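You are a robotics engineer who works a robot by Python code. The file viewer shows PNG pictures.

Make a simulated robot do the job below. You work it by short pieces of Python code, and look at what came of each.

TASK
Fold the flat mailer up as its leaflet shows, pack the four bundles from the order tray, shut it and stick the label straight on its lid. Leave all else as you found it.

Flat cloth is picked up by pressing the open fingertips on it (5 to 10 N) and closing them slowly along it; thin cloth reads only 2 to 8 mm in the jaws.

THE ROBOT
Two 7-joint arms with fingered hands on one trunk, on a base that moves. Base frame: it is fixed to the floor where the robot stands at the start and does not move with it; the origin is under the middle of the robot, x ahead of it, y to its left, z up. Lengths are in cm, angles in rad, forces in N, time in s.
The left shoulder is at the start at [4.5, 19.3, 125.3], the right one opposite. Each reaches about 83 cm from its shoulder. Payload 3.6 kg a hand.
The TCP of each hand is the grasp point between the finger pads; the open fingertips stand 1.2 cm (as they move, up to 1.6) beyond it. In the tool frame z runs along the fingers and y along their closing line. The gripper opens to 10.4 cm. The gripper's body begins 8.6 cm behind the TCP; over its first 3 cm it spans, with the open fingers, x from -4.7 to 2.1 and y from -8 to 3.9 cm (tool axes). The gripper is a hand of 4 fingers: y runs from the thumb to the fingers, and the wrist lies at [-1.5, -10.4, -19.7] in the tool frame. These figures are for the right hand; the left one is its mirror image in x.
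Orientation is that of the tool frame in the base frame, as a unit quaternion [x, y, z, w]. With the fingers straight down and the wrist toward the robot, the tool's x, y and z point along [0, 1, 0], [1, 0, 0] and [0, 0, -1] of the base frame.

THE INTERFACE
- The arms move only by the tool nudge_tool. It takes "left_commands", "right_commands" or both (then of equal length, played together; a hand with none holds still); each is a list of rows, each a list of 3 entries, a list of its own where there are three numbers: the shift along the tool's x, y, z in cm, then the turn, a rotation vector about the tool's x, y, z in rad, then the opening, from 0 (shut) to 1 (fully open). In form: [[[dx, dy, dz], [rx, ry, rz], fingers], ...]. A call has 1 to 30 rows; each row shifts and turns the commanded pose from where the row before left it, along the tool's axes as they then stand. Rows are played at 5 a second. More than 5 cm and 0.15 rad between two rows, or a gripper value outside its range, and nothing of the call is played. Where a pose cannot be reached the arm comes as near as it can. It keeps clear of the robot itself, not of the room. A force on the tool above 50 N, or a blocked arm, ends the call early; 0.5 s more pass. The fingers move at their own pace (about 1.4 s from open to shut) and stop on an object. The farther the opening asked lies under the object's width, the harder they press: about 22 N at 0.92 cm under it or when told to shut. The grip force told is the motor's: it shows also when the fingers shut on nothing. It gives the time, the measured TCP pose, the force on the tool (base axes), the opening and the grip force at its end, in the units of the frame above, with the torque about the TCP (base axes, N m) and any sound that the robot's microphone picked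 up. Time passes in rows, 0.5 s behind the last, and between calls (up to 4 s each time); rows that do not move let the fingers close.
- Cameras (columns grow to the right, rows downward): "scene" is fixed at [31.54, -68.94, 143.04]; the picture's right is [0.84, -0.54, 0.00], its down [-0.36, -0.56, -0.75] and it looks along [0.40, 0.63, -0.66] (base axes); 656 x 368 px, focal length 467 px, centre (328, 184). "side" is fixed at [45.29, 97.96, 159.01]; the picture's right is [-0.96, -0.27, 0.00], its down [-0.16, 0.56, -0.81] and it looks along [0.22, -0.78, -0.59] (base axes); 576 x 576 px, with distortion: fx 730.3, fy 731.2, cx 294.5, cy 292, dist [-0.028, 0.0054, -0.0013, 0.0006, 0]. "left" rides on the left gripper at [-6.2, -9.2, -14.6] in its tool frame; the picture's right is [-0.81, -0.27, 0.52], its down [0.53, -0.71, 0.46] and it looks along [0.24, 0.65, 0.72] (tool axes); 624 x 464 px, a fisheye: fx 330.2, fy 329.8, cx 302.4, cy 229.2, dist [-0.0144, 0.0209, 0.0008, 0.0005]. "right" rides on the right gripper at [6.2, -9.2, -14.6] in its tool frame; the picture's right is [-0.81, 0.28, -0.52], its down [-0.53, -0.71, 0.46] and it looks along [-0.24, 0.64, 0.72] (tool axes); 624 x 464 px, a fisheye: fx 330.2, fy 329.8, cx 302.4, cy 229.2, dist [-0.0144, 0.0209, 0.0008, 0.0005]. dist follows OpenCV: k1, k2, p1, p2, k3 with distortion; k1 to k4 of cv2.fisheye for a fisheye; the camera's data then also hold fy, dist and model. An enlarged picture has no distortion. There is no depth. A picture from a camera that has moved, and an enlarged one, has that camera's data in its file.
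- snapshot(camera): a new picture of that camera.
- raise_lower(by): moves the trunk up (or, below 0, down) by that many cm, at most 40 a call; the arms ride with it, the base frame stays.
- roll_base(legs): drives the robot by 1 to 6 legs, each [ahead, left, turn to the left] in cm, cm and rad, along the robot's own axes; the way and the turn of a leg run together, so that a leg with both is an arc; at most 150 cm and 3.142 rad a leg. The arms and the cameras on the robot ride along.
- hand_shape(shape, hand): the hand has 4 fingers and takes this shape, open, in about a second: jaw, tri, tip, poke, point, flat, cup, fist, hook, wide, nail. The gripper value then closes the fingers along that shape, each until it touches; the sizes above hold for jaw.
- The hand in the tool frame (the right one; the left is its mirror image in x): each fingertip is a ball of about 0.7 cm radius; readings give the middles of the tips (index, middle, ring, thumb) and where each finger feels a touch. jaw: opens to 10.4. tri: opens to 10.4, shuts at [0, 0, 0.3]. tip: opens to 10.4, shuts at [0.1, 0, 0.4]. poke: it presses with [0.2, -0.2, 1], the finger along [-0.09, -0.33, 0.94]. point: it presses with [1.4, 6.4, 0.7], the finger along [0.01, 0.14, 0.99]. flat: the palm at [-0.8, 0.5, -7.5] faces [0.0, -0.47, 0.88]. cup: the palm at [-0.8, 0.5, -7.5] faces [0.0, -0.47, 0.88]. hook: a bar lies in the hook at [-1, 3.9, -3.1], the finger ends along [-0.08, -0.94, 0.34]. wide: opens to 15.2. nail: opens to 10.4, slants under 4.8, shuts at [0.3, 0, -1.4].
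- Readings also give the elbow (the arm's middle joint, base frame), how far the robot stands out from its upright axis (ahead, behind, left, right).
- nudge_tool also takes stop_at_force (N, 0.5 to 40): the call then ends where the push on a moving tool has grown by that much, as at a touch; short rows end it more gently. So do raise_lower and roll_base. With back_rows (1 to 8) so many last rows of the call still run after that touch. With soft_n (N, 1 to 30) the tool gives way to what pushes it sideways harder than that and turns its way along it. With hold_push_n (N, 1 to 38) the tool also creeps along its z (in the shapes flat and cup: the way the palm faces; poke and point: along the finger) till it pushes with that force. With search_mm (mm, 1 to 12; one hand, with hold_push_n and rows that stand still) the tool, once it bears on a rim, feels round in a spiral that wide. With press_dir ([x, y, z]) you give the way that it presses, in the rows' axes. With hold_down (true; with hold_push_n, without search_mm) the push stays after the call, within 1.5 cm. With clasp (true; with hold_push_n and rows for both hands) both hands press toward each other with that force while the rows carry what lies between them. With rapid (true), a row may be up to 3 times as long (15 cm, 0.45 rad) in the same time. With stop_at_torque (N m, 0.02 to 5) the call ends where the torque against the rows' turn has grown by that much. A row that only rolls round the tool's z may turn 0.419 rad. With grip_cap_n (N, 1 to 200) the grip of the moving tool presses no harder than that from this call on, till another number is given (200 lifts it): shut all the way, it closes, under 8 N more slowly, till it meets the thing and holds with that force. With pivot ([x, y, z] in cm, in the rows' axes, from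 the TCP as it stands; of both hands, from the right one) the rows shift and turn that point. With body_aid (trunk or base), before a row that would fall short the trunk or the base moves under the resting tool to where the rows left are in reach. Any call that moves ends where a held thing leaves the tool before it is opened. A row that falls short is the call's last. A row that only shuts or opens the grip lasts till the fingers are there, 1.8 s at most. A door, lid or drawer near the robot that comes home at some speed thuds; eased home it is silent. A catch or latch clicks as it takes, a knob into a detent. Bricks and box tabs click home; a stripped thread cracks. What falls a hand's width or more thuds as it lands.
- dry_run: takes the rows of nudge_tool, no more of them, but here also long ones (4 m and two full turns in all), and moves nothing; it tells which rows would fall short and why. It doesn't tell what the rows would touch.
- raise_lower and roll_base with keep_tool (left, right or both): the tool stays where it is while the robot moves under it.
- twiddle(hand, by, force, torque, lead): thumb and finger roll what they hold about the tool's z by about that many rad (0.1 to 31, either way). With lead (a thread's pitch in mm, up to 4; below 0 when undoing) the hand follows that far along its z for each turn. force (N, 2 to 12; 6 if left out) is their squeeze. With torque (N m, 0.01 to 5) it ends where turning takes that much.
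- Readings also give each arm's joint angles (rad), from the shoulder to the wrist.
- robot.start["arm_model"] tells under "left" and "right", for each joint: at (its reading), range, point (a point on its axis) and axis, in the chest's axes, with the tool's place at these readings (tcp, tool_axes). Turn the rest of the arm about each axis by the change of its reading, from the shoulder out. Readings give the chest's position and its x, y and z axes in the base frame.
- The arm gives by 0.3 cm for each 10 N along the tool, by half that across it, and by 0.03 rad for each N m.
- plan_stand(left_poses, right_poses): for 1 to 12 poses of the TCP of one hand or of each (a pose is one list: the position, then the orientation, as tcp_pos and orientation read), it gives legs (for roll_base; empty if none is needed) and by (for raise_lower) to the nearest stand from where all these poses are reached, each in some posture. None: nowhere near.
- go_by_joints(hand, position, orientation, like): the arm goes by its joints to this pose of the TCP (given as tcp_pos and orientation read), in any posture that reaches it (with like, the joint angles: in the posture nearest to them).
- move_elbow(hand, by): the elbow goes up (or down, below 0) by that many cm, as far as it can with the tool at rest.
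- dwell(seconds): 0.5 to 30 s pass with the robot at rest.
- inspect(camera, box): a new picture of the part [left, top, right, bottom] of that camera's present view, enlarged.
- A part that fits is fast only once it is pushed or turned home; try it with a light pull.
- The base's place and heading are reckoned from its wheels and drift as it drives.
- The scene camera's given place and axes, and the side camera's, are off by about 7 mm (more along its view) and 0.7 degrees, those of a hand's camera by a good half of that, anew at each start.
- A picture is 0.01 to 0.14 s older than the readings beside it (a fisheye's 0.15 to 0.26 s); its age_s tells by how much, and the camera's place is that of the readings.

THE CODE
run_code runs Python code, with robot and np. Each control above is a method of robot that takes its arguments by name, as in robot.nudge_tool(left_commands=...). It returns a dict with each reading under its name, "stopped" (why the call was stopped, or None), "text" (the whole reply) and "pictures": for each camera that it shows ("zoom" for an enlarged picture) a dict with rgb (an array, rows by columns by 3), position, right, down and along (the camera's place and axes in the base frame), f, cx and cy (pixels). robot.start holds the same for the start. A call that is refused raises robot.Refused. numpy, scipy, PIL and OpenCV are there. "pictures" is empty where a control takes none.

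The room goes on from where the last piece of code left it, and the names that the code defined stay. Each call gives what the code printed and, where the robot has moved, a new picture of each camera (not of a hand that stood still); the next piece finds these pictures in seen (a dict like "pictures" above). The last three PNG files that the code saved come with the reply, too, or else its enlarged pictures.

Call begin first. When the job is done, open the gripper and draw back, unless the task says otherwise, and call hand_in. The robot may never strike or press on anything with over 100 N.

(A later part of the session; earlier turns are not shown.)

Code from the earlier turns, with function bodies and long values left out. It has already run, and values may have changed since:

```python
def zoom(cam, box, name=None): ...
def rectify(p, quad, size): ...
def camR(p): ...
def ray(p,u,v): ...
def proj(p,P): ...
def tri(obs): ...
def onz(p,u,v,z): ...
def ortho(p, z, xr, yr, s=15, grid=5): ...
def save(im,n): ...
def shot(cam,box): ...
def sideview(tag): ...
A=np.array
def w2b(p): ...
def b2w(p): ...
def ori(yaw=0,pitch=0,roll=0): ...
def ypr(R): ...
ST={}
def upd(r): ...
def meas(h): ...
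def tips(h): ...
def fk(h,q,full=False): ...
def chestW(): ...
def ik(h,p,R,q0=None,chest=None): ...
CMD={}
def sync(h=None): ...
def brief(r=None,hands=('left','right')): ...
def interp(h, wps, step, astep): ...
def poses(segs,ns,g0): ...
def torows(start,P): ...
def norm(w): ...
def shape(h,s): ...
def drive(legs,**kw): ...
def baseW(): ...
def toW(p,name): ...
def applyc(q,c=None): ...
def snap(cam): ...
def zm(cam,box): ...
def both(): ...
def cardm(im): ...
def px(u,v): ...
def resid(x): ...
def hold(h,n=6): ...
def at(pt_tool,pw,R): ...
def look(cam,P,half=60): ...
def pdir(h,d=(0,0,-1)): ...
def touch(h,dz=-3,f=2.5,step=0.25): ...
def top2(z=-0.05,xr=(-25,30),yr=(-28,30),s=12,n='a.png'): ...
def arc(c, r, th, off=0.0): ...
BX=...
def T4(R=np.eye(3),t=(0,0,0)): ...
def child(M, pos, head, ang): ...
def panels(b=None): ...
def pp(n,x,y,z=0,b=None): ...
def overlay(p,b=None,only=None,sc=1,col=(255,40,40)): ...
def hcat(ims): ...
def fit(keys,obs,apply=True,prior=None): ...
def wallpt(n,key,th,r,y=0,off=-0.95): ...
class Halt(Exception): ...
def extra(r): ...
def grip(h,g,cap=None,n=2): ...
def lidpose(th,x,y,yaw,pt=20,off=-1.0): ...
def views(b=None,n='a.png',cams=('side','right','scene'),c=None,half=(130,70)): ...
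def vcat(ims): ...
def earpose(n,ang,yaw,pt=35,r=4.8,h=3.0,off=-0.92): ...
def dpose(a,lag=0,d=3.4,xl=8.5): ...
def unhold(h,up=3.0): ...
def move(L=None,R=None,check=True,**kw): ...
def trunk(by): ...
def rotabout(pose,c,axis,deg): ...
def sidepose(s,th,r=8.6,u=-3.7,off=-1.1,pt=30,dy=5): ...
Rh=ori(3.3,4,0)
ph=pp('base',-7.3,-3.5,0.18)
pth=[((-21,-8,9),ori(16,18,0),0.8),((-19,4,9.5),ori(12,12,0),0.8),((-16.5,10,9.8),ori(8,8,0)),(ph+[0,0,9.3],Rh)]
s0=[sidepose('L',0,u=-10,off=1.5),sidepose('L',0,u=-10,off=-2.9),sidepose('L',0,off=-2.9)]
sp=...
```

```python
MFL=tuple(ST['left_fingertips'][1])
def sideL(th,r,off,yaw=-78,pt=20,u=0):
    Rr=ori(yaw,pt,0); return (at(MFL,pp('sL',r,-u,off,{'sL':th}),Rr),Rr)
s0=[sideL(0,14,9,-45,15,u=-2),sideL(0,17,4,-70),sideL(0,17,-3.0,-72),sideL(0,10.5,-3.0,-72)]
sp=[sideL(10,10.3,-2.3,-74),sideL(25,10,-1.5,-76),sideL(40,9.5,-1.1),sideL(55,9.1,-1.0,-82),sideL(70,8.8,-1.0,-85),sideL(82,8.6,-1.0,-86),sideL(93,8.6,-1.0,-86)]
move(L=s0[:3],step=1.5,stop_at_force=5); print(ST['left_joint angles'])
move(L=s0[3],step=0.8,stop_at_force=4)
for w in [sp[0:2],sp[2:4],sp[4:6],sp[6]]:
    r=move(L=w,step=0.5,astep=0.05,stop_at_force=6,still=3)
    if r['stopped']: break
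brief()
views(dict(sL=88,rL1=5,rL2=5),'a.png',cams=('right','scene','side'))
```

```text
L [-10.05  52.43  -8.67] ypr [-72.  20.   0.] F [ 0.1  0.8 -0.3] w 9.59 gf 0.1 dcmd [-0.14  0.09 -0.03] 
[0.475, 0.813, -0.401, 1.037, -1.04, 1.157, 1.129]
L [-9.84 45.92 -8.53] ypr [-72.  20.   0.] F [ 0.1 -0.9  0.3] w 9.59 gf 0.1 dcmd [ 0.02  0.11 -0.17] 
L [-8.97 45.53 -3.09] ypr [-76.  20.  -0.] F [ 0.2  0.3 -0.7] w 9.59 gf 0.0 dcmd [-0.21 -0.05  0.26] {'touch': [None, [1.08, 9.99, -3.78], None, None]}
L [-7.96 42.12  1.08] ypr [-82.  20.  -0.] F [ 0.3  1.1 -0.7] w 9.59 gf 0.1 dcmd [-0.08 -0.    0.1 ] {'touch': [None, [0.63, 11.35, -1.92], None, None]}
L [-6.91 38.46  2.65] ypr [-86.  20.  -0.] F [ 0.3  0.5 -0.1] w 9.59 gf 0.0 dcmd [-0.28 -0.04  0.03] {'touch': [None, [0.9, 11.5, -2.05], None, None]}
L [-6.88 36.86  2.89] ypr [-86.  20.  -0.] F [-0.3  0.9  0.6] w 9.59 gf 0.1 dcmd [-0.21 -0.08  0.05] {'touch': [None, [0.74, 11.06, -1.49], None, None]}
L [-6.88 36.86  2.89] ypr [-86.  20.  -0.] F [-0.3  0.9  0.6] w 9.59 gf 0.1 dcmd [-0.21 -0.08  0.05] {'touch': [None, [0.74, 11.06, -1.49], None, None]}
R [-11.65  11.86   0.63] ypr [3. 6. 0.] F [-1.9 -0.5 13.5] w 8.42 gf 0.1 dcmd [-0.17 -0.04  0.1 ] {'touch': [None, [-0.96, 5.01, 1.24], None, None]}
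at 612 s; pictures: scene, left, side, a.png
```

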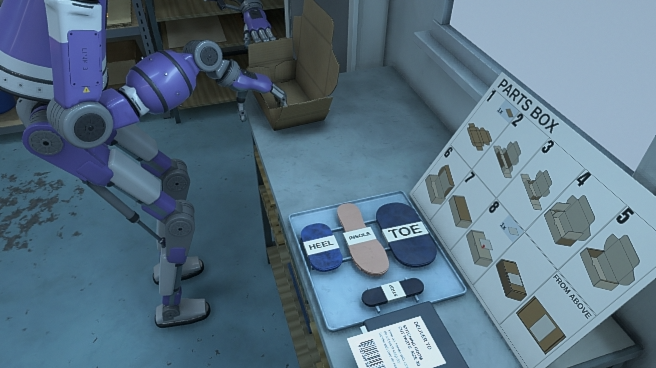

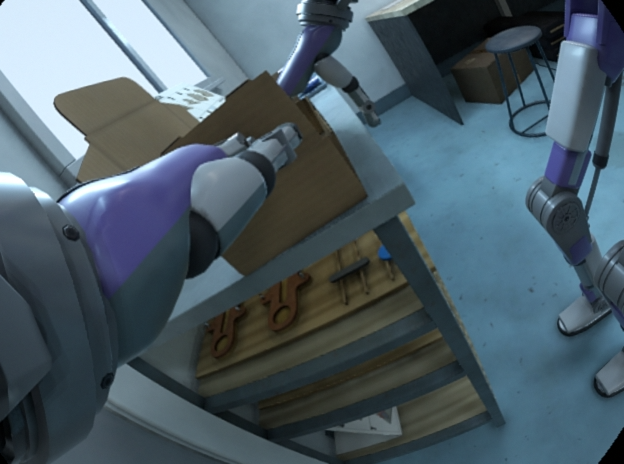

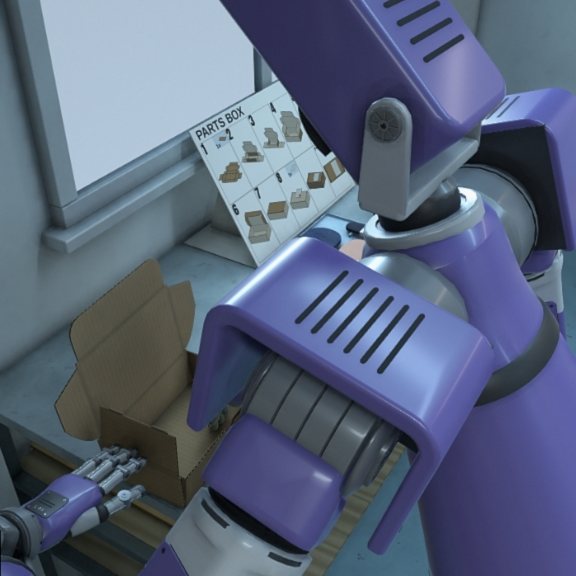

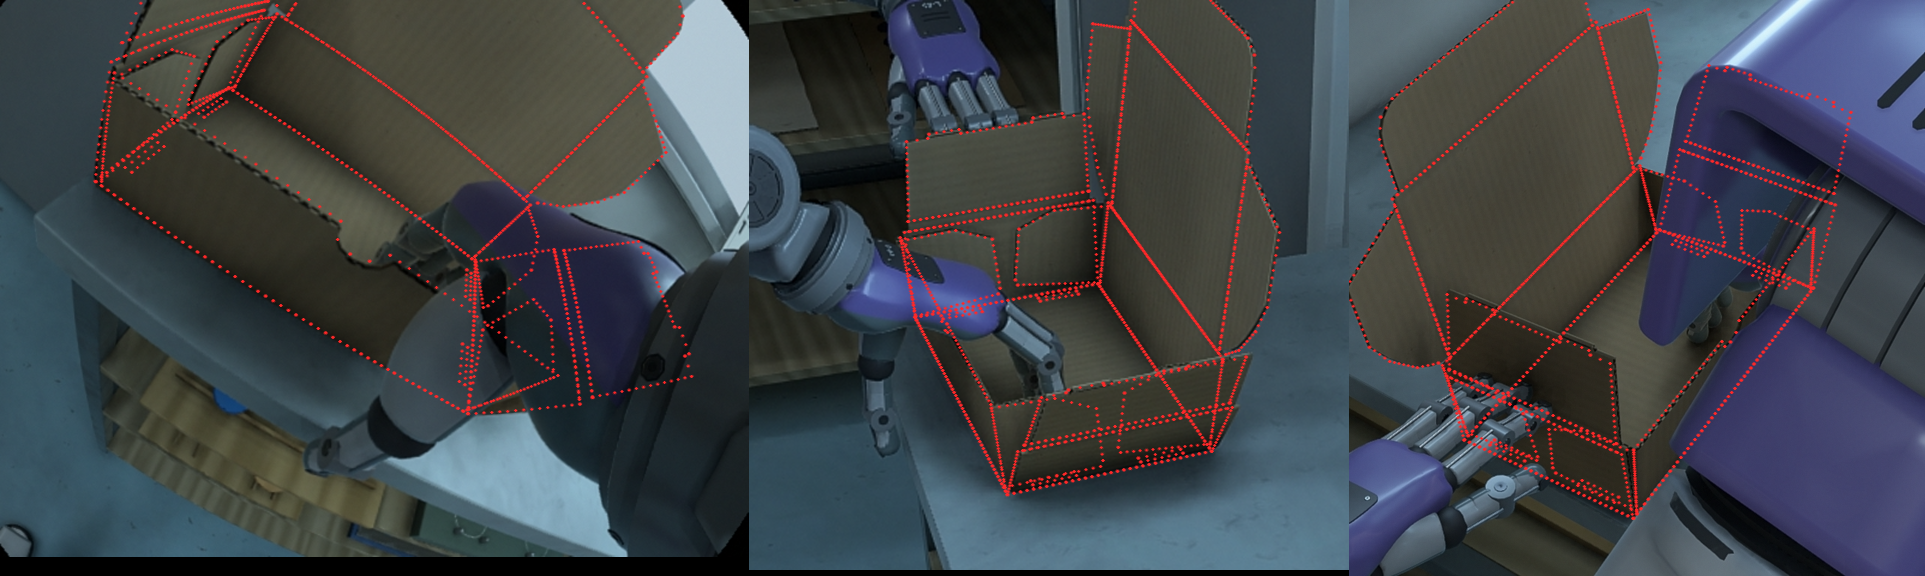

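```python
move(L=[sideL(75,8.8,-1.0,-85),sideL(55,9.1,-1.3,-82),sideL(45,10,-2,-82)],step=0.8)
move(L=(CMD['left'][0]+[0,6,4],None),step=1.5)
shape('left','jaw')
def sec(s,x,z,u=-1.0):
    sg=1 if s=='L' else -1
    return pp('base',u,sg*(11.35+x),z)
def jawpose(s,F,T=None,pt=None,g=None,u=-1.0):
    F=A(F,float); sg=1 if s=='L' else -1
    if T is not None:
        d=F-A(T,float); pt=np.degrees(np.arctan2(d[1],-d[0])); g=max(0,(np.linalg.norm(d)/2-0.68)/5.25)
    Rr=ori(BX['yaw']-sg*90,pt,0)
    return (at((0,0.68+5.25*g,0.36),sec(s,F[0],F[1],u),Rr),Rr,round(float(g),3))
def fpt(phi,rho=4.7,off=0.9):
    p=np.radians(phi); r1=np.radians(min(90,phi*0.56))
    return A([-0.75*np.sin(r1),6.3+0.75*np.cos(r1)])+rho*A([-np.sin(p),np.cos(p)])+off*A([np.cos(p),np.sin(p)])
def wpt(th,r=11.7,off=0.9):
    t=np.radians(th); return r*A([np.cos(t),np.sin(t)])+off*A([np.sin(t),-np.cos(t)])
def rollpath(s):
    a=[jawpose(s,wpt(48,off=1.6),pt=48,g=0.6),jawpose(s,wpt(60),pt=48,g=0.6),jawpose(s,wpt(75),pt=48,g=0.6)]
    b=[jawpose(s,fpt(f),pt=48,g=0.6) for f in(0,15,30,45,58)]
    c=[jawpose(s,fpt(75),pt=42,g=0.6),jawpose(s,fpt(90),(0.92,3.5)),jawpose(s,fpt(105,4.6),(0.92,3.4)),jawpose(s,fpt(120,4.55),(0.92,3.3)),jawpose(s,fpt(135,4.5),(0.92,3.1)),jawpose(s,fpt(150,4.4),(0.92,2.9)),jawpose(s,fpt(165,4.3),(0.92,2.6)),jawpose(s,fpt(180,4.1),(0.92,2.4))]
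    return a,b,c
ra,rb,rc=rollpath('L')
for w in ra+rb+rc: print(w[0],ypr(w[1]),w[2])
r=move(L=ra+rb+rc,dry=True)
for w in (ra[0],rb[0],rc[1],rc[-1]):
    q,e,pts=ik('left',w[0],w[1]); print(q,round(e,2),pts[3],pts[5])
print(ST['left_joint angles'])
```

```text
L [-7.99 44.63 -0.01] ypr [-82.  20.  -0.] F [0.8 0.2 0.7] w 9.59 gf 0.0 dcmd [-0.2  -0.07 -0.03] 
L [-8.22 50.49  3.8 ] ypr [-82.  20.   0.] F [-0.5 -0.1  0.2] w 9.59 gf 0.1 dcmd [0.04 0.07 0.16] 
[-7.03 38.9   4.84] [-86.7  48.    0. ] 0.6
[-6.9  36.52  6.9 ] [-86.7  48.    0. ] 0.6
[-6.74 33.79  8.28] [-86.7  48.    0. ] 0.6
[-6.57 30.8   8.96] [-86.7  48.    0. ] 0.6
[-6.49 29.44  9.03] [-86.7  48.    0. ] 0.6
[-6.41 28.11  8.75] [-86.7  48.    0. ] 0.6
[-6.34 26.9   8.15] [-86.7  48.    0. ] 0.6
[-6.29 25.99  7.4 ] [-86.7  48.    0. ] 0.6
[-6.25 25.35  6.47] [-86.7  42.   -0. ] 0.6
[-6.24 25.1   5.71] [-86.7   33.98   0.  ] 0.582
[-6.23 25.03  5.03] [-86.7   25.44  -0.  ] 0.528
[-6.24 25.1   4.36] [-86.7   16.65   0.  ] 0.467
[-6.25 25.32  3.7 ] [-86.7    8.75   0.  ] 0.397
[-6.27 25.68  3.14] [-86.7    1.45   0.  ] 0.313
[-6.3  26.15  2.67] [-86.7   -3.46   0.  ] 0.219
[-6.33 26.68  2.48] [-86.7   -4.45   0.  ] 0.116
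every row is in reach
left fingertips at the last pose, as now bent (base frame): [[80.6, 33.8, 77.9], [82.2, 33.4, 77.7], [83.9, 32.9, 78.1], [83.6, 45.1, 78.9]]
[ 0.6   0.72 -0.42  1.21 -0.82  1.43  1.23] 0.0 [-33.19  60.19  22.1 ] [-6.78 60.6  10.28]
[ 0.59  0.7  -0.47  1.51 -0.88  1.18  1.42] 0.0 [-33.45  59.59  21.54] [-6.31 52.49 14.4 ]
[ 0.68  0.65 -0.65  1.63 -1.23  0.97  1.69] 0.0 [-31.17  58.    21.12] [-5.87 44.84 16.23]
[ 0.82  0.52 -0.74  1.79 -2.09  1.31  2.38] 0.0 [-27.29  54.34  20.58] [-5.33 35.63 22.96]
[0.52, 1.045, -0.419, 1.433, -1.009, 1.21, 1.412]
at 617 s; pictures: scene, left, side
```

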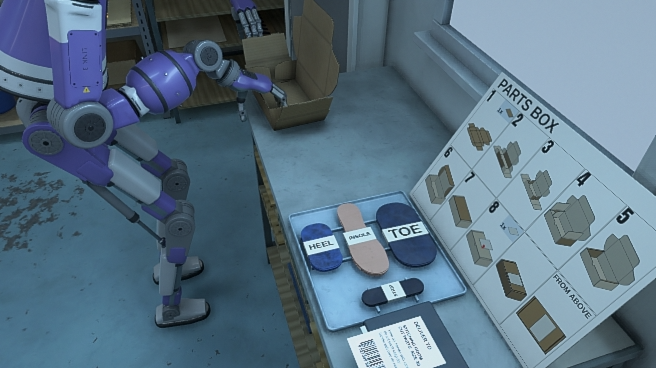

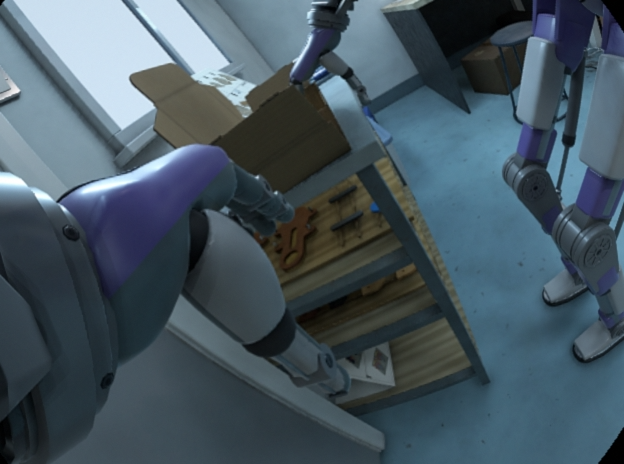

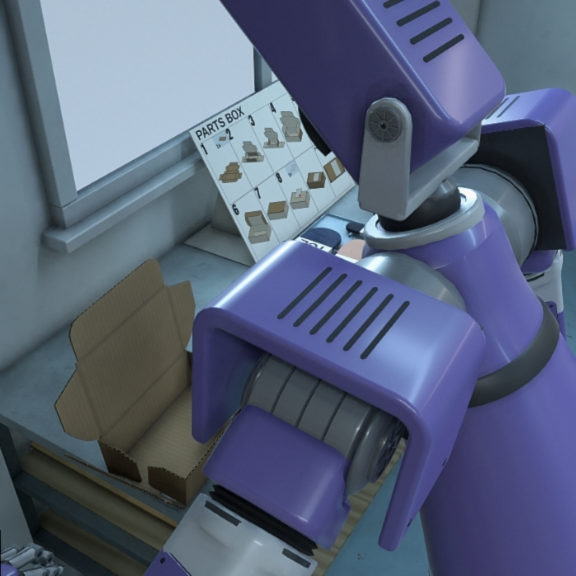

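```python
move(L=(ra[0][0]+[0,3,0],ra[0][1],0.6),step=1.5,stop_at_force=5)
for w in [ra,rb[0:2],rb[2:4],[rb[4],rc[0]],rc[1]]:
    r=move(L=w,step=0.5,astep=0.05,stop_at_force=9,still=3)
    if r['stopped']: break
brief()
views(dict(sL=90,rL1=50,rL2=40),'a.png',cams=('right','scene','side','left'),c=pp('base',0,8,5),half=(80,45))
```

```text
L [-7.22 41.83  4.63] ypr [-87.  48.   0.] F [ 0.4 -0.1 -0.5] w 6.41 gf 0.1 dcmd [0.19 0.07 0.21] 
L [-6.31 33.64  8.39] ypr [-87.  48.  -0.] F [0.1 0.1 0. ] w 6.49 gf 0.1 dcmd [-0.43  0.15 -0.11] {'touch': [None, [1.13, 5.36, -0.15], None, None]}
L [-6.2  29.48  9.16] ypr [-87.  48.  -0.] F [-0.2  1.2 -0.4] w 6.42 gf 0.0 dcmd [-0.29 -0.03 -0.13] {'touch': [[-0.97, 3.99, 1.24], None, None, None]}
L [-6.09 26.85  8.44] ypr [-86.  48.  -0.] F [-0.3  2.6  0.9] w 6.41 gf 0.0 dcmd [-0.25  0.04 -0.29] {'touch': [None, [1.13, 3.81, 1.24], None, None]}
L [-6.01 25.3   6.7 ] ypr [-86.  42.  -0.] F [-0.1  0.2  1.8] w 6.48 gf 0.0 dcmd [-0.24  0.06 -0.23] {'touch': [None, [1.32, 3.99, 1.16], None, None]}
L [-6.01 25.1   6.04] ypr [-86.  34.  -0.] F [-0.2  2.2  2.1] w 5.26 gf 0.8 dcmd [-0.22 -0.   -0.33] {'touch': [None, [1.17, 3.4, 1.26], None, [-0.03, -2.88, 0.65]]}
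L [-6.01 25.1   6.04] ypr [-86.  34.  -0.] F [-0.2  2.2  2.1] w 5.26 gf 0.8 dcmd [-0.22 -0.   -0.33] {'touch': [None, [1.17, 3.4, 1.26], None, [-0.03, -2.88, 0.65]]}
R [-11.61  11.86   0.63] ypr [3. 6. 0.] F [-0.8 -0.2 13.4] w 8.39 gf 0.1 dcmd [-0.2  -0.03  0.1 ] {'touch': [None, [-1.0, 5.08, 1.21], None, None]}
at 635 s; pictures: scene, left, side, a.png
```

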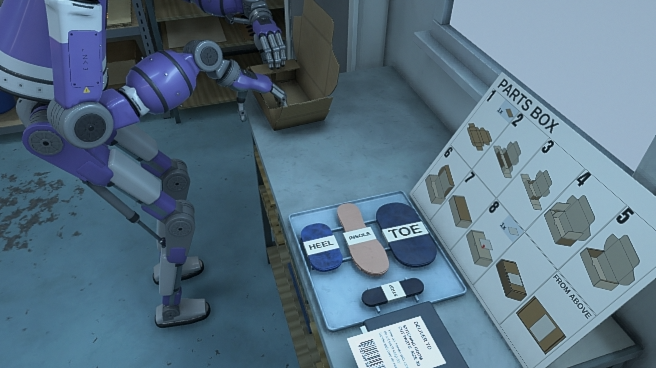

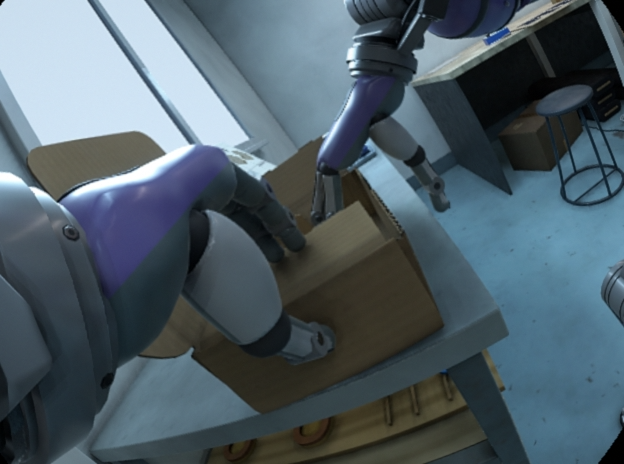

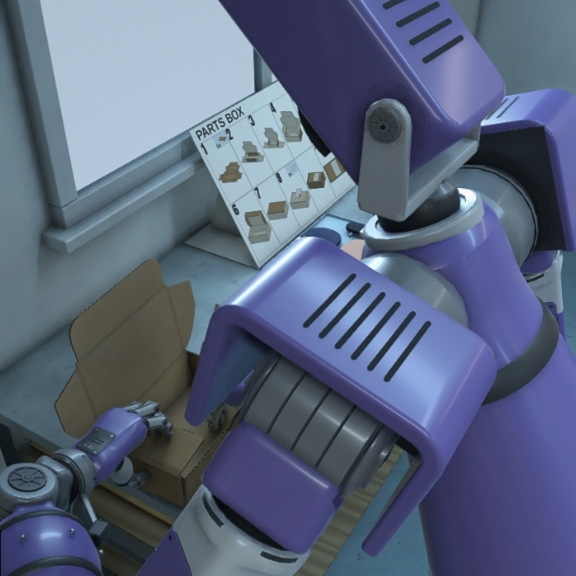

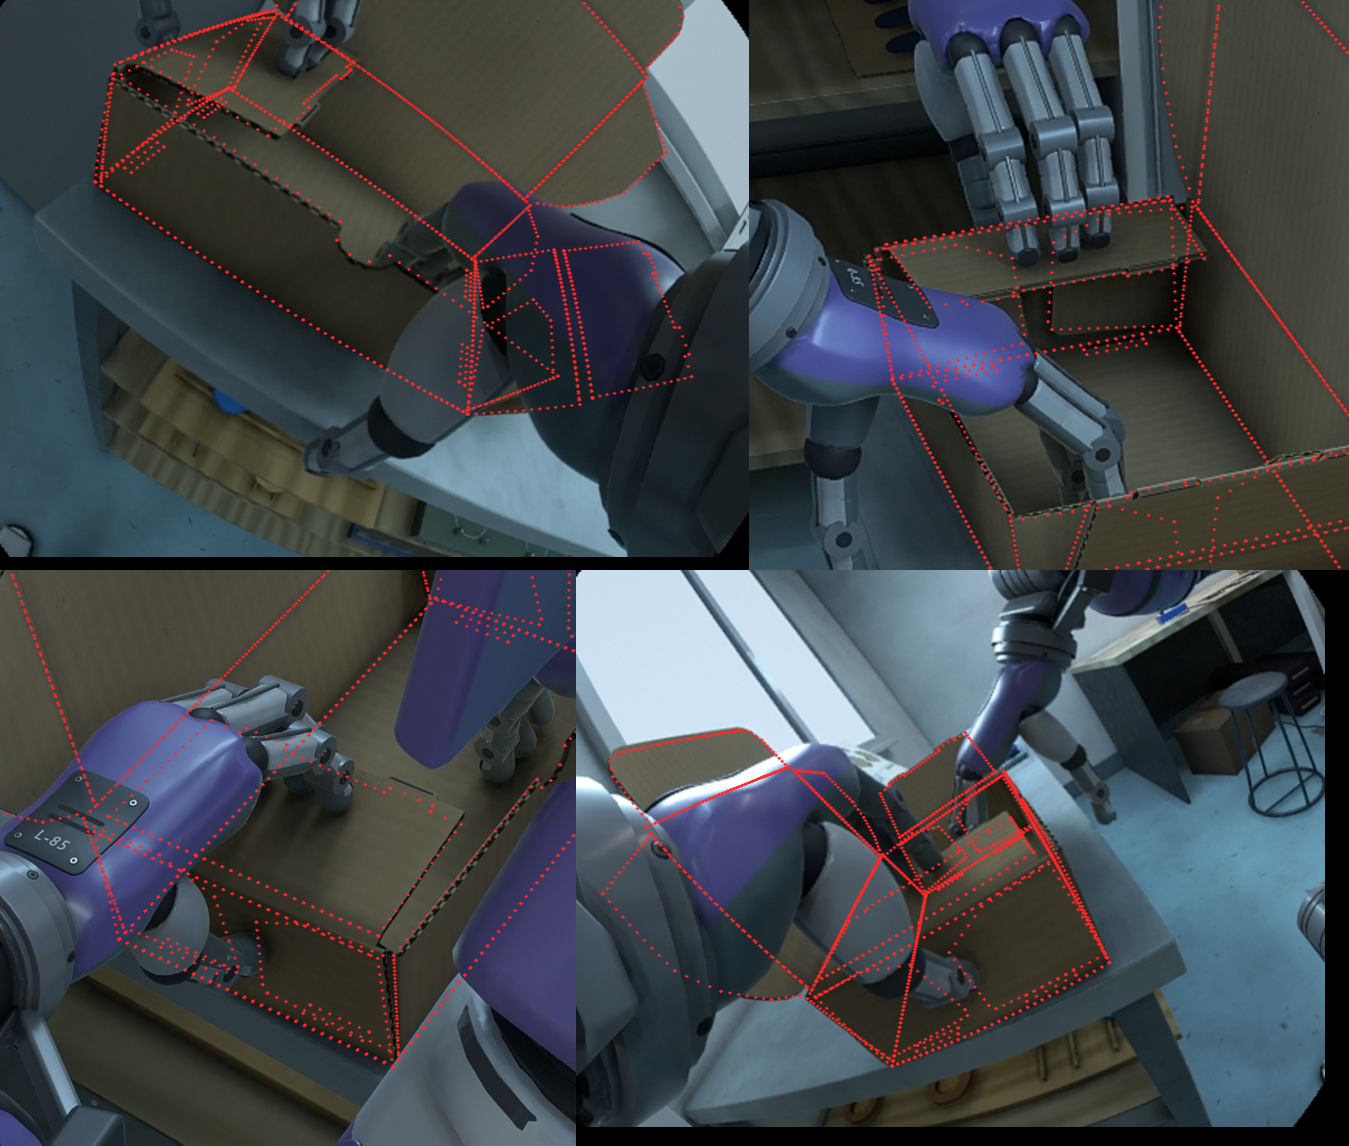

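```python
print(ST['left_fingertips'])
for w in rc[2:6]:
    r=move(L=w,step=0.4,astep=0.04,stop_at_force=10,still=3); print(ST['left_fingertips'])
    if r['stopped']: break
views(dict(sL=90,rL1=84,rL2=66),'a.png',cams=('right','scene','side','left'),c=pp('base',0,8,5),half=(80,45))
```

```text
[[-0.59, 3.22, 0.45], [1.11, 3.38, 0.42], [2.69, 2.92, -0.03], [0.06, -3.55, 0.26]]
L [-5.94 24.97  5.28] ypr [-86.  26.  -0.] F [-0.2 -0.4  2. ] w 5.49 gf 0.1 dcmd [-0.3   0.06 -0.25] {'touch': [None, [1.36, 3.43, 1.23], None, None]}
[[-0.69, 3.54, 0.43], [1.08, 3.62, 0.4], [2.77, 3.47, -0.06], [0.06, -3.55, 0.26]]
L [-5.81 25.12  4.62] ypr [-86.  17.  -1.] F [-0.1  1.4  2.4] w 4.59 gf 0.7 dcmd [-0.43 -0.02 -0.26] {'touch': [None, [1.43, 3.01, 1.13], None, [0.03, -2.41, 0.54]]}
[[-0.57, 3.1, 0.34], [1.09, 3.13, 0.38], [2.71, 2.77, 0.05], [-0.02, -2.98, 0.22]]
L [-6.06 25.27  4.01] ypr [-86.   9.  -0.] F [-0.8  0.7  3.6] w 3.99 gf 1.0 dcmd [-0.19  0.05 -0.31] {'touch': [None, [1.23, 2.5, 1.09], [2.79, 1.88, 0.45], None]}
[[-0.47, 2.78, 0.41], [1.15, 2.73, 0.52], [2.66, 2.44, 0.05], [0.0, -2.71, 0.34]]
L [-6.   25.53  3.5 ] ypr [-87.   2.  -0.] F [0.6 1.1 2.3] w 3.27 gf 0.9 dcmd [-0.28  0.15 -0.36] {'touch': [[-0.59, 1.9, 0.74], [1.22, 1.93, 0.66], None, [-0.03, -1.59, 0.28]]}
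[[-0.5, 2.38, 0.4], [1.08, 2.39, 0.28], [2.69, 2.2, 0.03], [-0.01, -2.26, 0.22]]
at 642 s; pictures: scene, left, side, a.png
```

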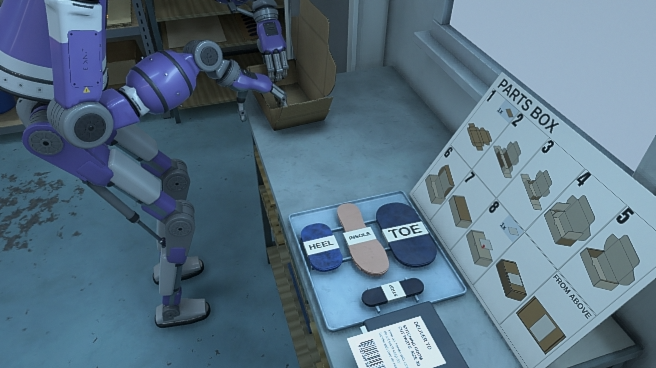

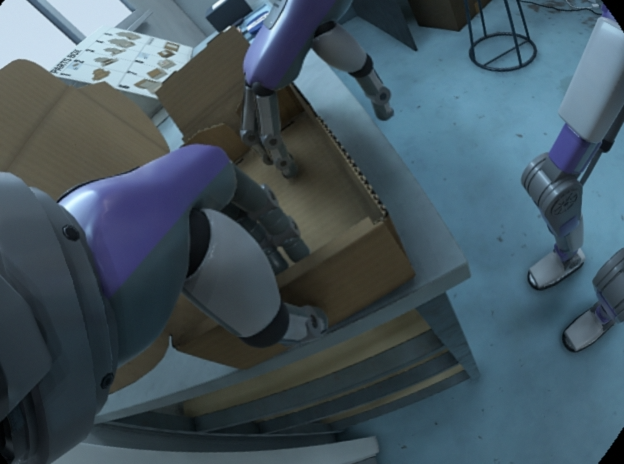

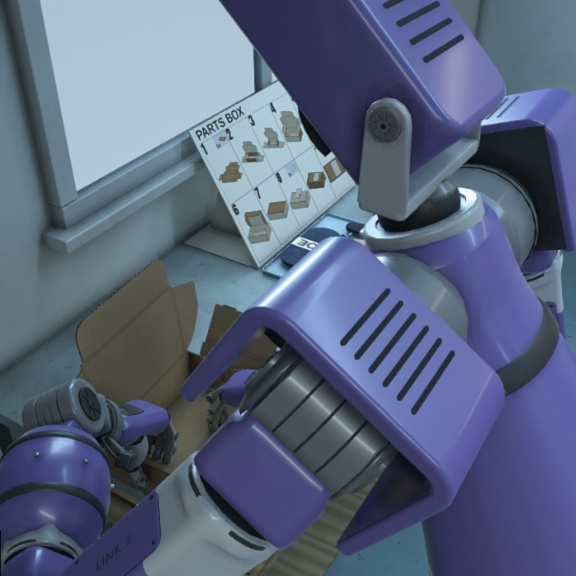

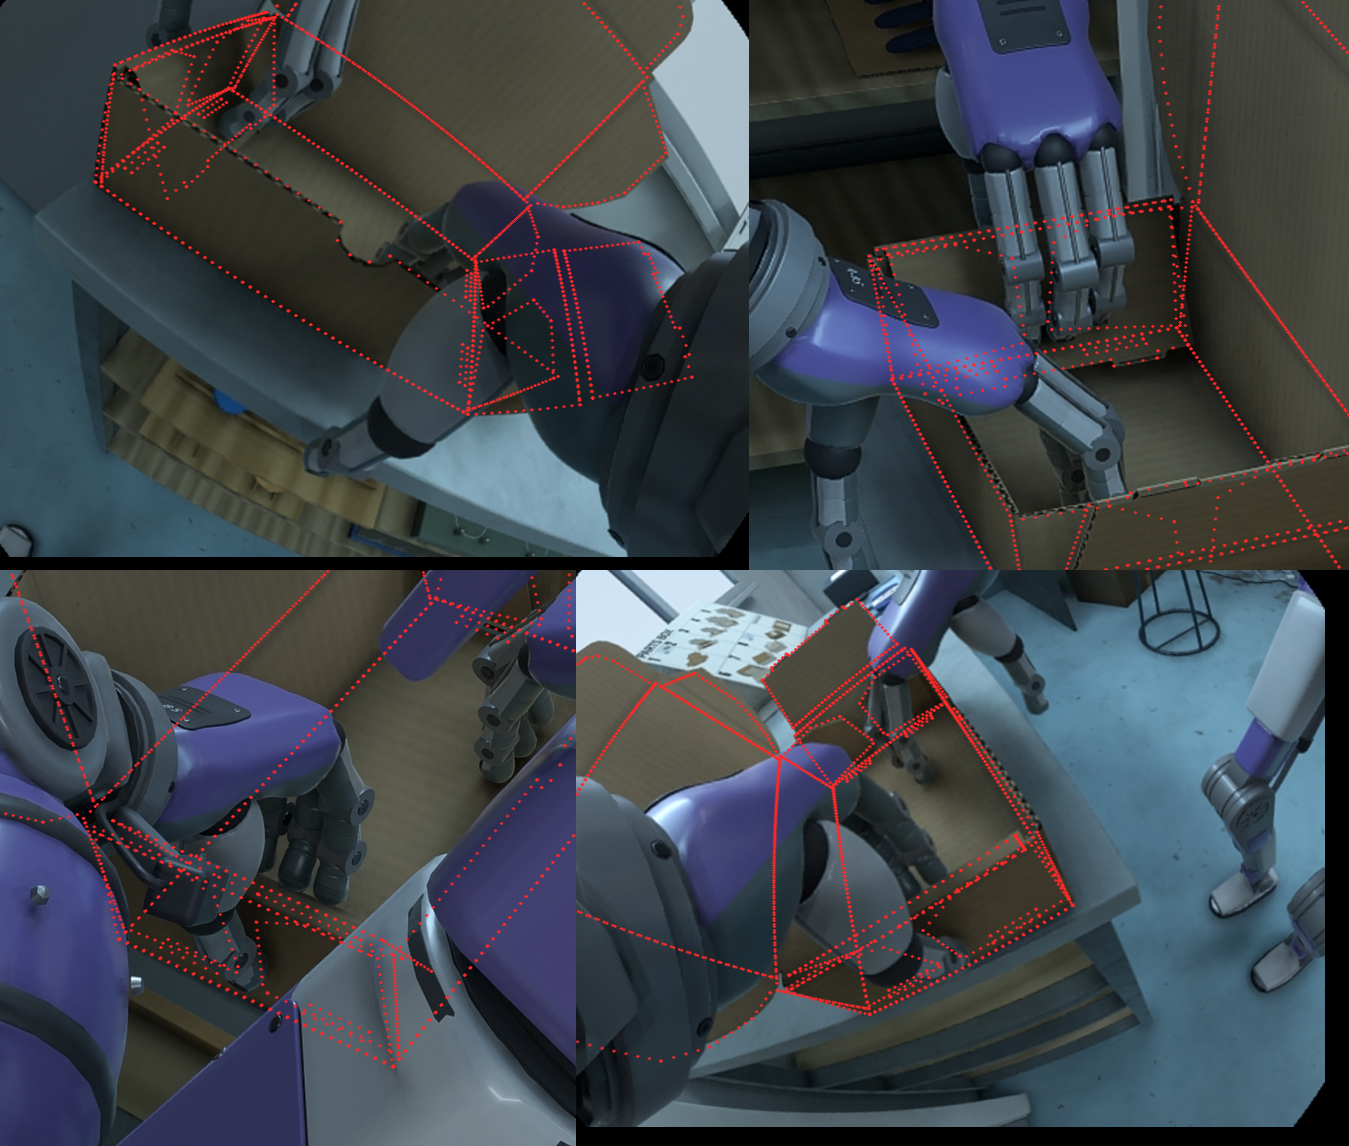

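```python
for w in rc[6:]:
    r=move(L=w,step=0.3,astep=0.04,stop_at_force=12,still=4); print(ST['left_fingertips'])
    if r['stopped']: break
print(r['text'])
views(dict(sL=90,rL1=90,rL2=90),'a.png',cams=('right','scene','side','left'),c=pp('base',0,8,5),half=(80,35))
```

```text
L [-6.07 26.16  3.  ] ypr [-86.  -3.  -0.] F [-0.3  2.2  4.4] w 2.48 gf 5.7 dcmd [-0.22 -0.02 -0.33] {'touch': [[-0.68, 1.3, 0.68], [1.1, 1.29, 0.63], [2.74, 1.1, 0.26], [-0.04, -1.05, 0.19]]}
[[-0.58, 1.77, 0.32], [1.08, 1.84, 0.23], [2.69, 1.72, 0.06], [0.0, -1.67, 0.2]]
L [-6.13 26.38  3.03] ypr [-86.  -4.  -0.] F [ 0.6 -1.7  7.8] w 2.15 gf 13.8 dcmd [-0.2   0.31 -0.55] {'touch': [[-0.53, 1.22, 0.47], [1.12, 1.39, 0.56], [2.73, 1.09, 0.18], [-0.07, -0.93, 0.2]]}
[[-0.53, 1.64, 0.48], [1.09, 1.79, 0.44], [2.69, 1.72, 0.06], [-0.04, -1.49, 0.26]]
time_s: 645.2
left_tcp_pos: [82.43, 39.06, 79.33]
left_orientation: [0.994, -0.102, 0.0, -0.033]
left_contact_force: [-0.6, -3.1, 8.0]
left_mean force: [0.16, -1.76, 7.85]
left_torque: [-0.1, 0.04, 0.0]
left_gripper_width: 2.15
left_grasp_force: 13.8
left_shape: jaw
left_fingertips: [[-0.53, 1.64, 0.48], [1.09, 1.79, 0.44], [2.69, 1.72, 0.06], [-0.04, -1.49, 0.26]]
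left_touch: [[-0.53, 1.22, 0.47], [1.12, 1.39, 0.56], [2.73, 1.09, 0.18], [-0.07, -0.93, 0.2]]
left_joint angles: [1.016, 0.639, -1.014, 1.787, -1.955, 1.129, 2.48]
left_elbow: [73.3, 73.59, 100.76]
right_tcp_pos: [73.31, 26.49, 76.91]
right_orientation: [0.776, 0.628, 0.033, 0.04]
right_contact_force: [-0.5, 1.3, 12.9]
right_mean force: [-0.53, 0.01, 13.62]
right_still pressing with: 14
right_torque: [-0.29, -0.59, -0.02]
right_gripper_width: 8.37
right_grasp_force: 0.0
right_shape: jaw
right_fingertips: [[0.56, 4.91, 0.44], [-1.08, 4.9, 0.47], [-2.72, 5.04, -0.02], [0.03, -4.96, 0.3]]
right_touch: [-, [-1.0, 4.99, 1.19], -, -]
right_joint angles: [0.042, 0.23, -0.433, 2.217, -0.281, -1.108, 0.478]
right_elbow: [33.07, 21.32, 92.05]
left joints allow a turn about the tool's z of: [6.109, -0.698]
trunk travel left (down, up): [-44.7, 8.9]
robot x, y, heading: [42.19, 44.75, -0.265]
stands out: [46.6, 26.0, 43.5, 31.7]
chest position: [46.12, 43.92, 122.47]
chest axes: [[0.8835, -0.2447, -0.3994], [0.2669, 0.9637, 0.0], [0.3849, -0.1066, 0.9168]]
at 645 s; pictures: scene, left, side, a.png
```

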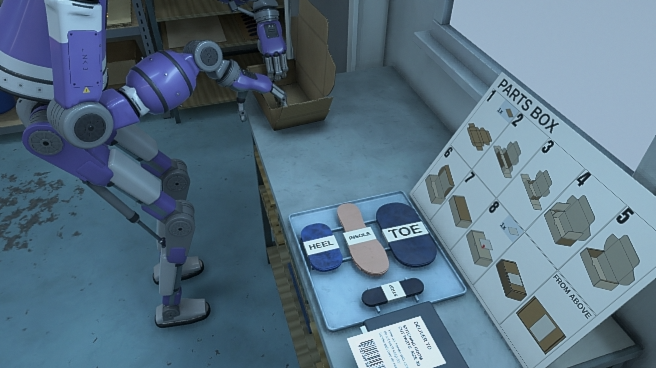

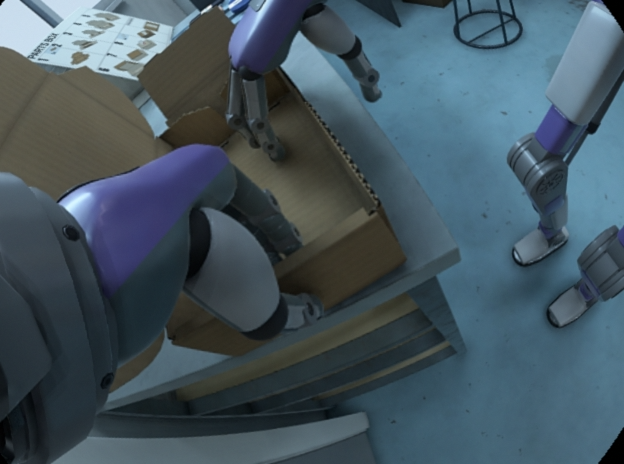

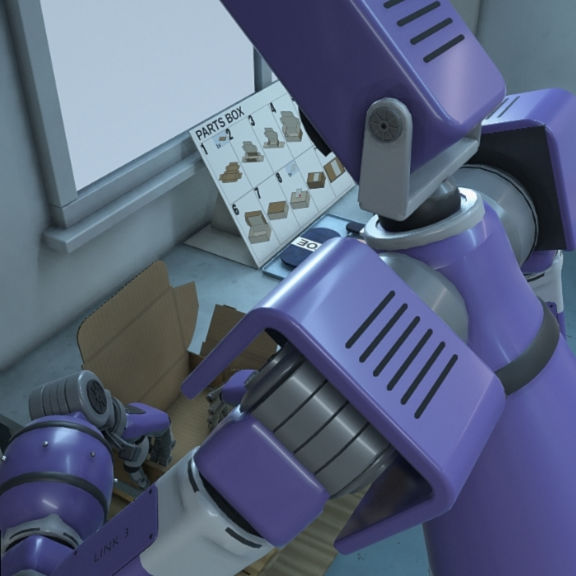

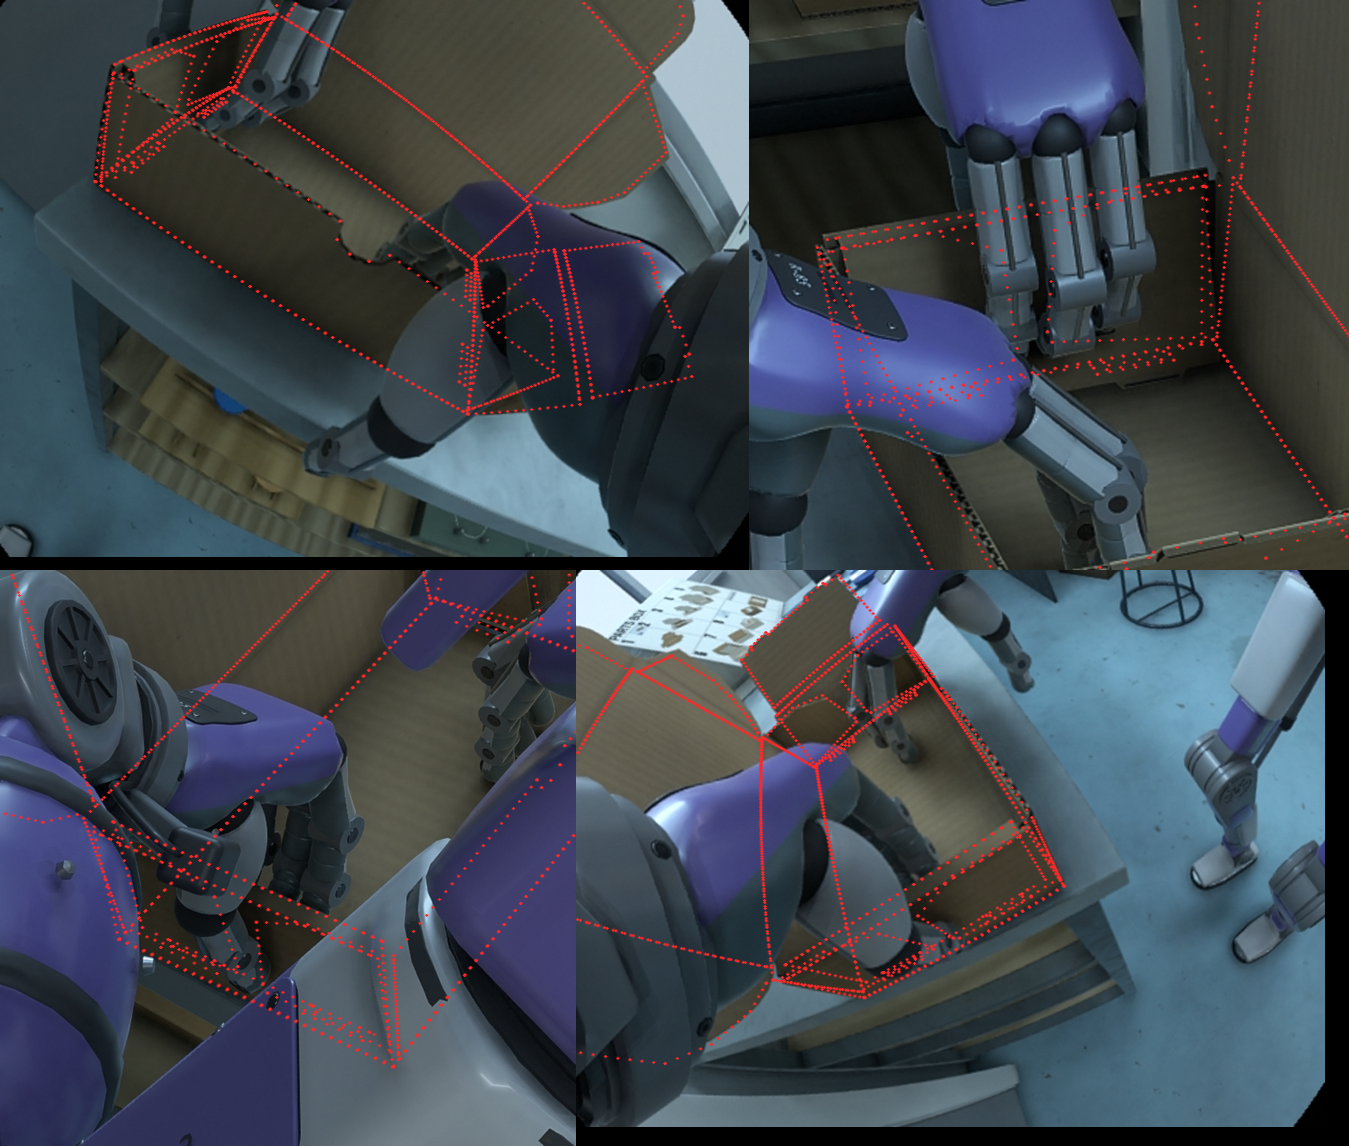

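```python
i0=look('scene',pp('base',1,10,1.5),31)['rgb']
for k in range(3):
    r=move(L=(CMD['left'][0]+[0,-0.05,0.25],None),step=0.15,still=4,keep=True)
    if ST['left_gripper_width']<1.4: break
i1=look('scene',pp('base',1,10,1.5),31)['rgb']
save(hcat([i0,i1]),'a.png')
```

```text
L [-6.13 26.43  3.07] ypr [-87.  -4.  -0.] F [ 0.6 -3.5  1.7] w 2.19 gf 14.0 dcmd [-0.2   0.2  -0.34] {'touch': [[-0.64, 1.24, 0.54], [1.03, 1.43, 0.73], [2.7, 1.17, 0.18], [0.01, -0.92, 0.24]]}
L [-6.11 26.32  3.17] ypr [-87.  -4.  -0.] F [ 0.  -3.1 -0.3] w 2.09 gf 14.4 dcmd [-0.22  0.26 -0.19] {'touch': [[-0.62, 1.3, 0.59], [1.22, 1.44, 0.7], [2.65, 1.01, 0.19], [-0.01, -0.93, 0.21]]}
L [-6.05 26.43  3.27] ypr [-87.  -4.  -0.] F [ 0.1 -3.2  0.3] w 2.06 gf 14.4 dcmd [-0.28  0.1  -0.04] {'touch': [[-0.61, 1.22, 0.54], [1.1, 1.31, 0.69], [2.71, 1.1, 0.25], [-0.01, -0.92, 0.17]]}
at 649 s; pictures: scene, side, a.png
```

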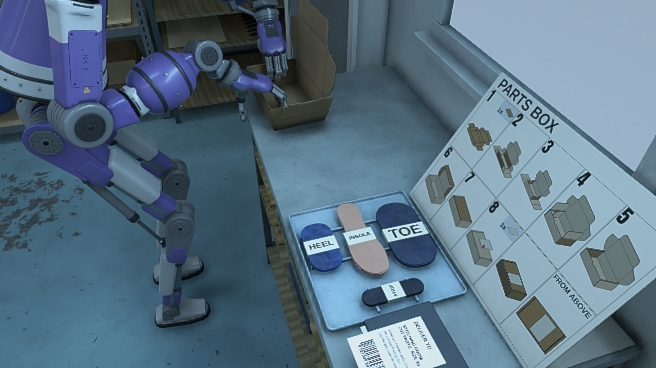

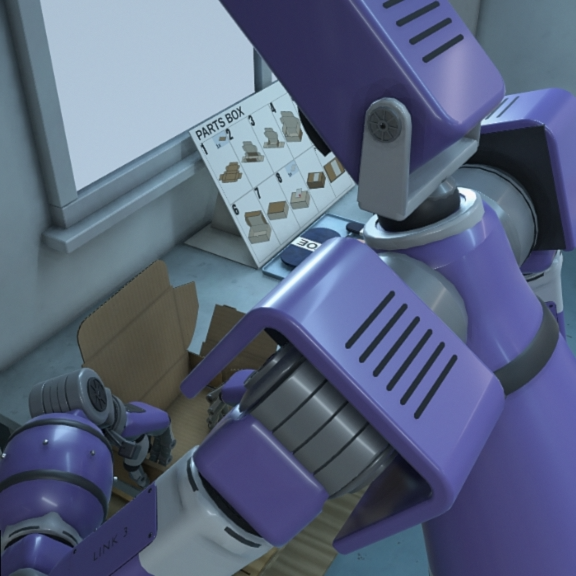

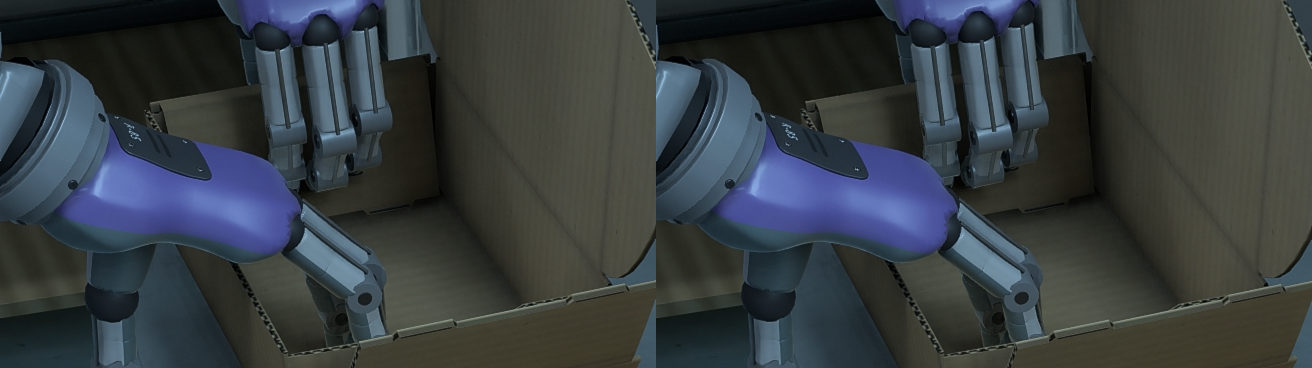

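```python
r=grip('left',0,cap=22,n=4); print(ST['left_fingertips'])
if ST['left_gripper_width']>1.4:
    r=move(L=(CMD['left'][0]+[0,0,0.3],None),step=0.15,still=4,keep=True)
i1=look('scene',pp('base',1,10,1.5),31)['rgb']
save(hcat([i1,look('right',pp('base',-5,11,5),70)['rgb']]),'a.png')
```

```text
L [-5.99 26.6   3.24] ypr [-86.  -4.  -0.] F [-0.1 -0.   0.1] w 1.43 gf 22.0 dcmd [-0.34 -0.07 -0.01] {'touch': [[-0.62, 0.77, 0.31], [1.15, 0.82, 0.45], [2.73, 0.76, 0.0], [-0.03, -0.61, 0.17]]}
[[-0.6, 1.25, 0.22], [1.09, 1.38, 0.32], [2.69, 1.31, -0.08], [-0.05, -1.04, 0.2]]
L [-6.05 26.56  3.55] ypr [-86.  -4.  -0.] F [0.2 4.3 0.1] w 0.85 gf 22.2 dcmd [-0.28 -0.03 -0.02] {'touch': [[-0.55, 0.58, 0.34], [1.1, 0.49, 0.33], [2.64, 0.44, -0.1], [-0.03, -0.42, 0.19]]}
at 652 s; pictures: scene, left, side, a.png
```

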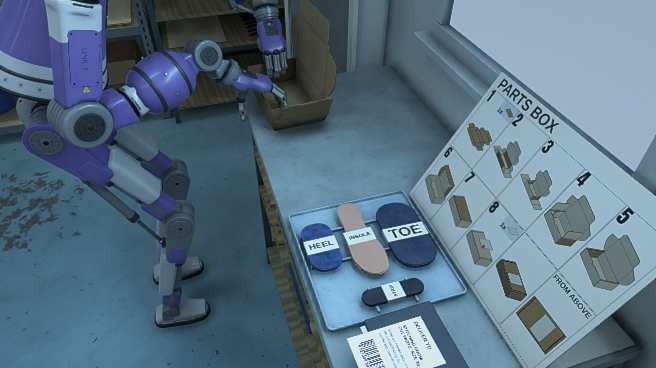

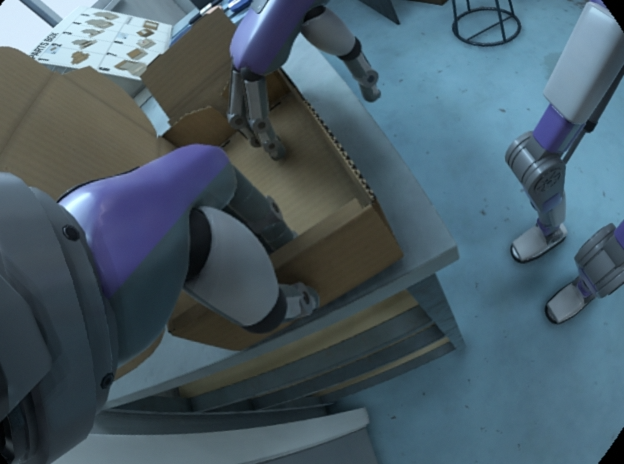

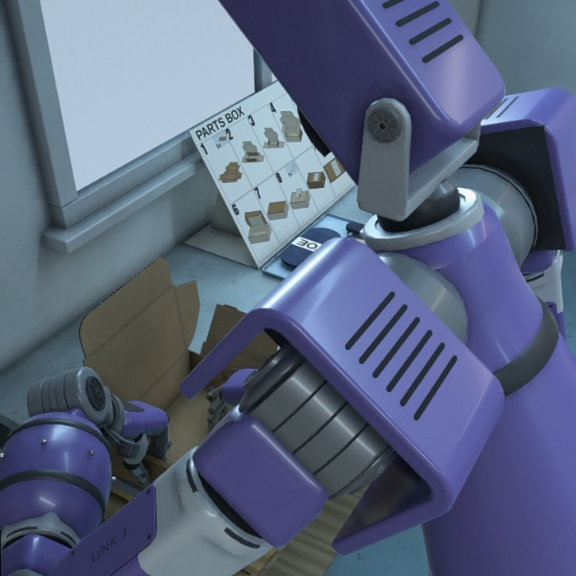

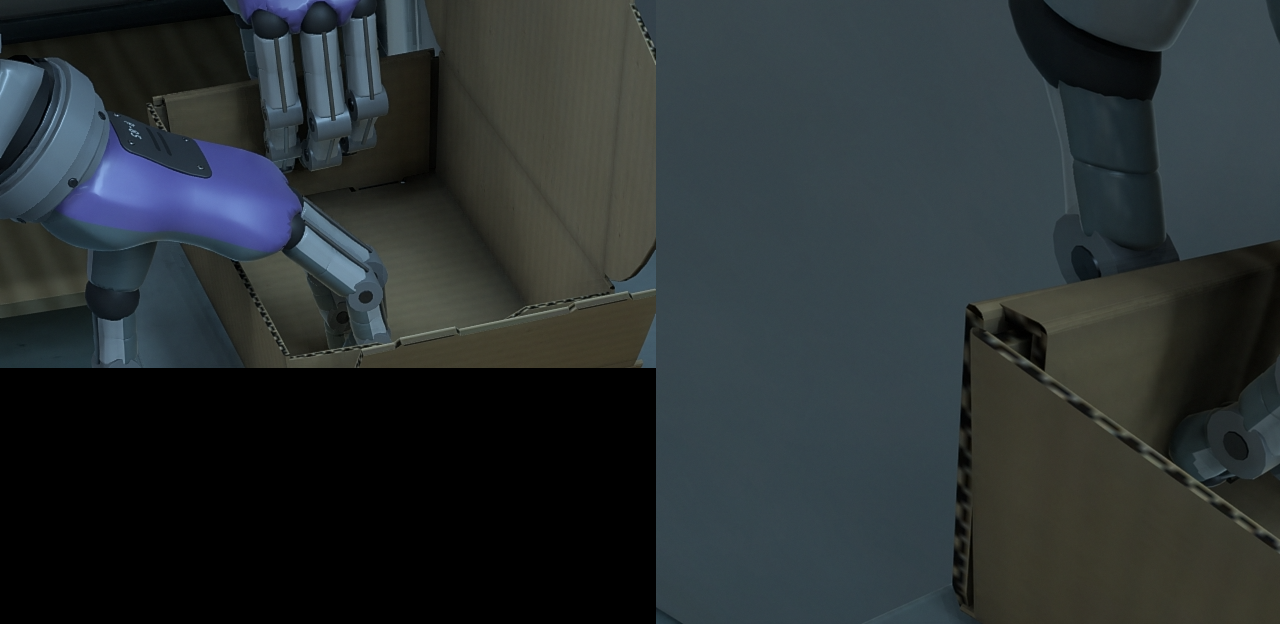

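```python
print([l for l in r['text'].split('\n') if 'sound' in l or 'click' in l], [k for k in r if 'sound' in k])
r=move(L=(CMD['left'][0]+[0,0.2,-0.7],None),step=0.12,still=3,keep=True,stop_at_force=9)
print([l for l in r['text'].split('\n') if 'sound' in l or 'click' in l])
r=move(L=(CMD['left'][0]+[0,0,0.3],None),step=0.15,still=1,keep=True)
grip('left',0.25); 
i1=look('scene',pp('base',1,10,1.5),31)['rgb']
save(hcat([i1,look('right',pp('base',-5,11,5),70)['rgb']]),'a.png')
```

```text
[] []
L [-5.98 26.76  3.07] ypr [-87.  -4.  -0.] F [ 0.2  3.4 -0.1] w 0.85 gf 22.0 dcmd [-0.35 -0.03 -0.24] {'touch': [[-0.47, 0.62, 0.31], [1.11, 0.6, 0.39], [2.74, 0.42, -0.19], [-0.03, -0.42, 0.21]]}
[]
L [-6.04 26.79  3.1 ] ypr [-87.  -4.  -0.] F [ 0.5  2.4 -0.2] w 0.84 gf 21.7 dcmd [-0.29 -0.05  0.03] {'touch': [[-0.51, 0.58, 0.31], [1.08, 0.65, 0.45], [2.72, 0.53, -0.16], [0.03, -0.42, 0.22]]}
  >> heard: click, click
L [-6.18 26.61  3.29] ypr [-87.  -4.  -0.] F [ 0.3  0.8 -1. ] w 2.66 gf 0.3 dcmd [-0.15  0.12 -0.16]
at 657 s; pictures: scene, left, side, a.png
```

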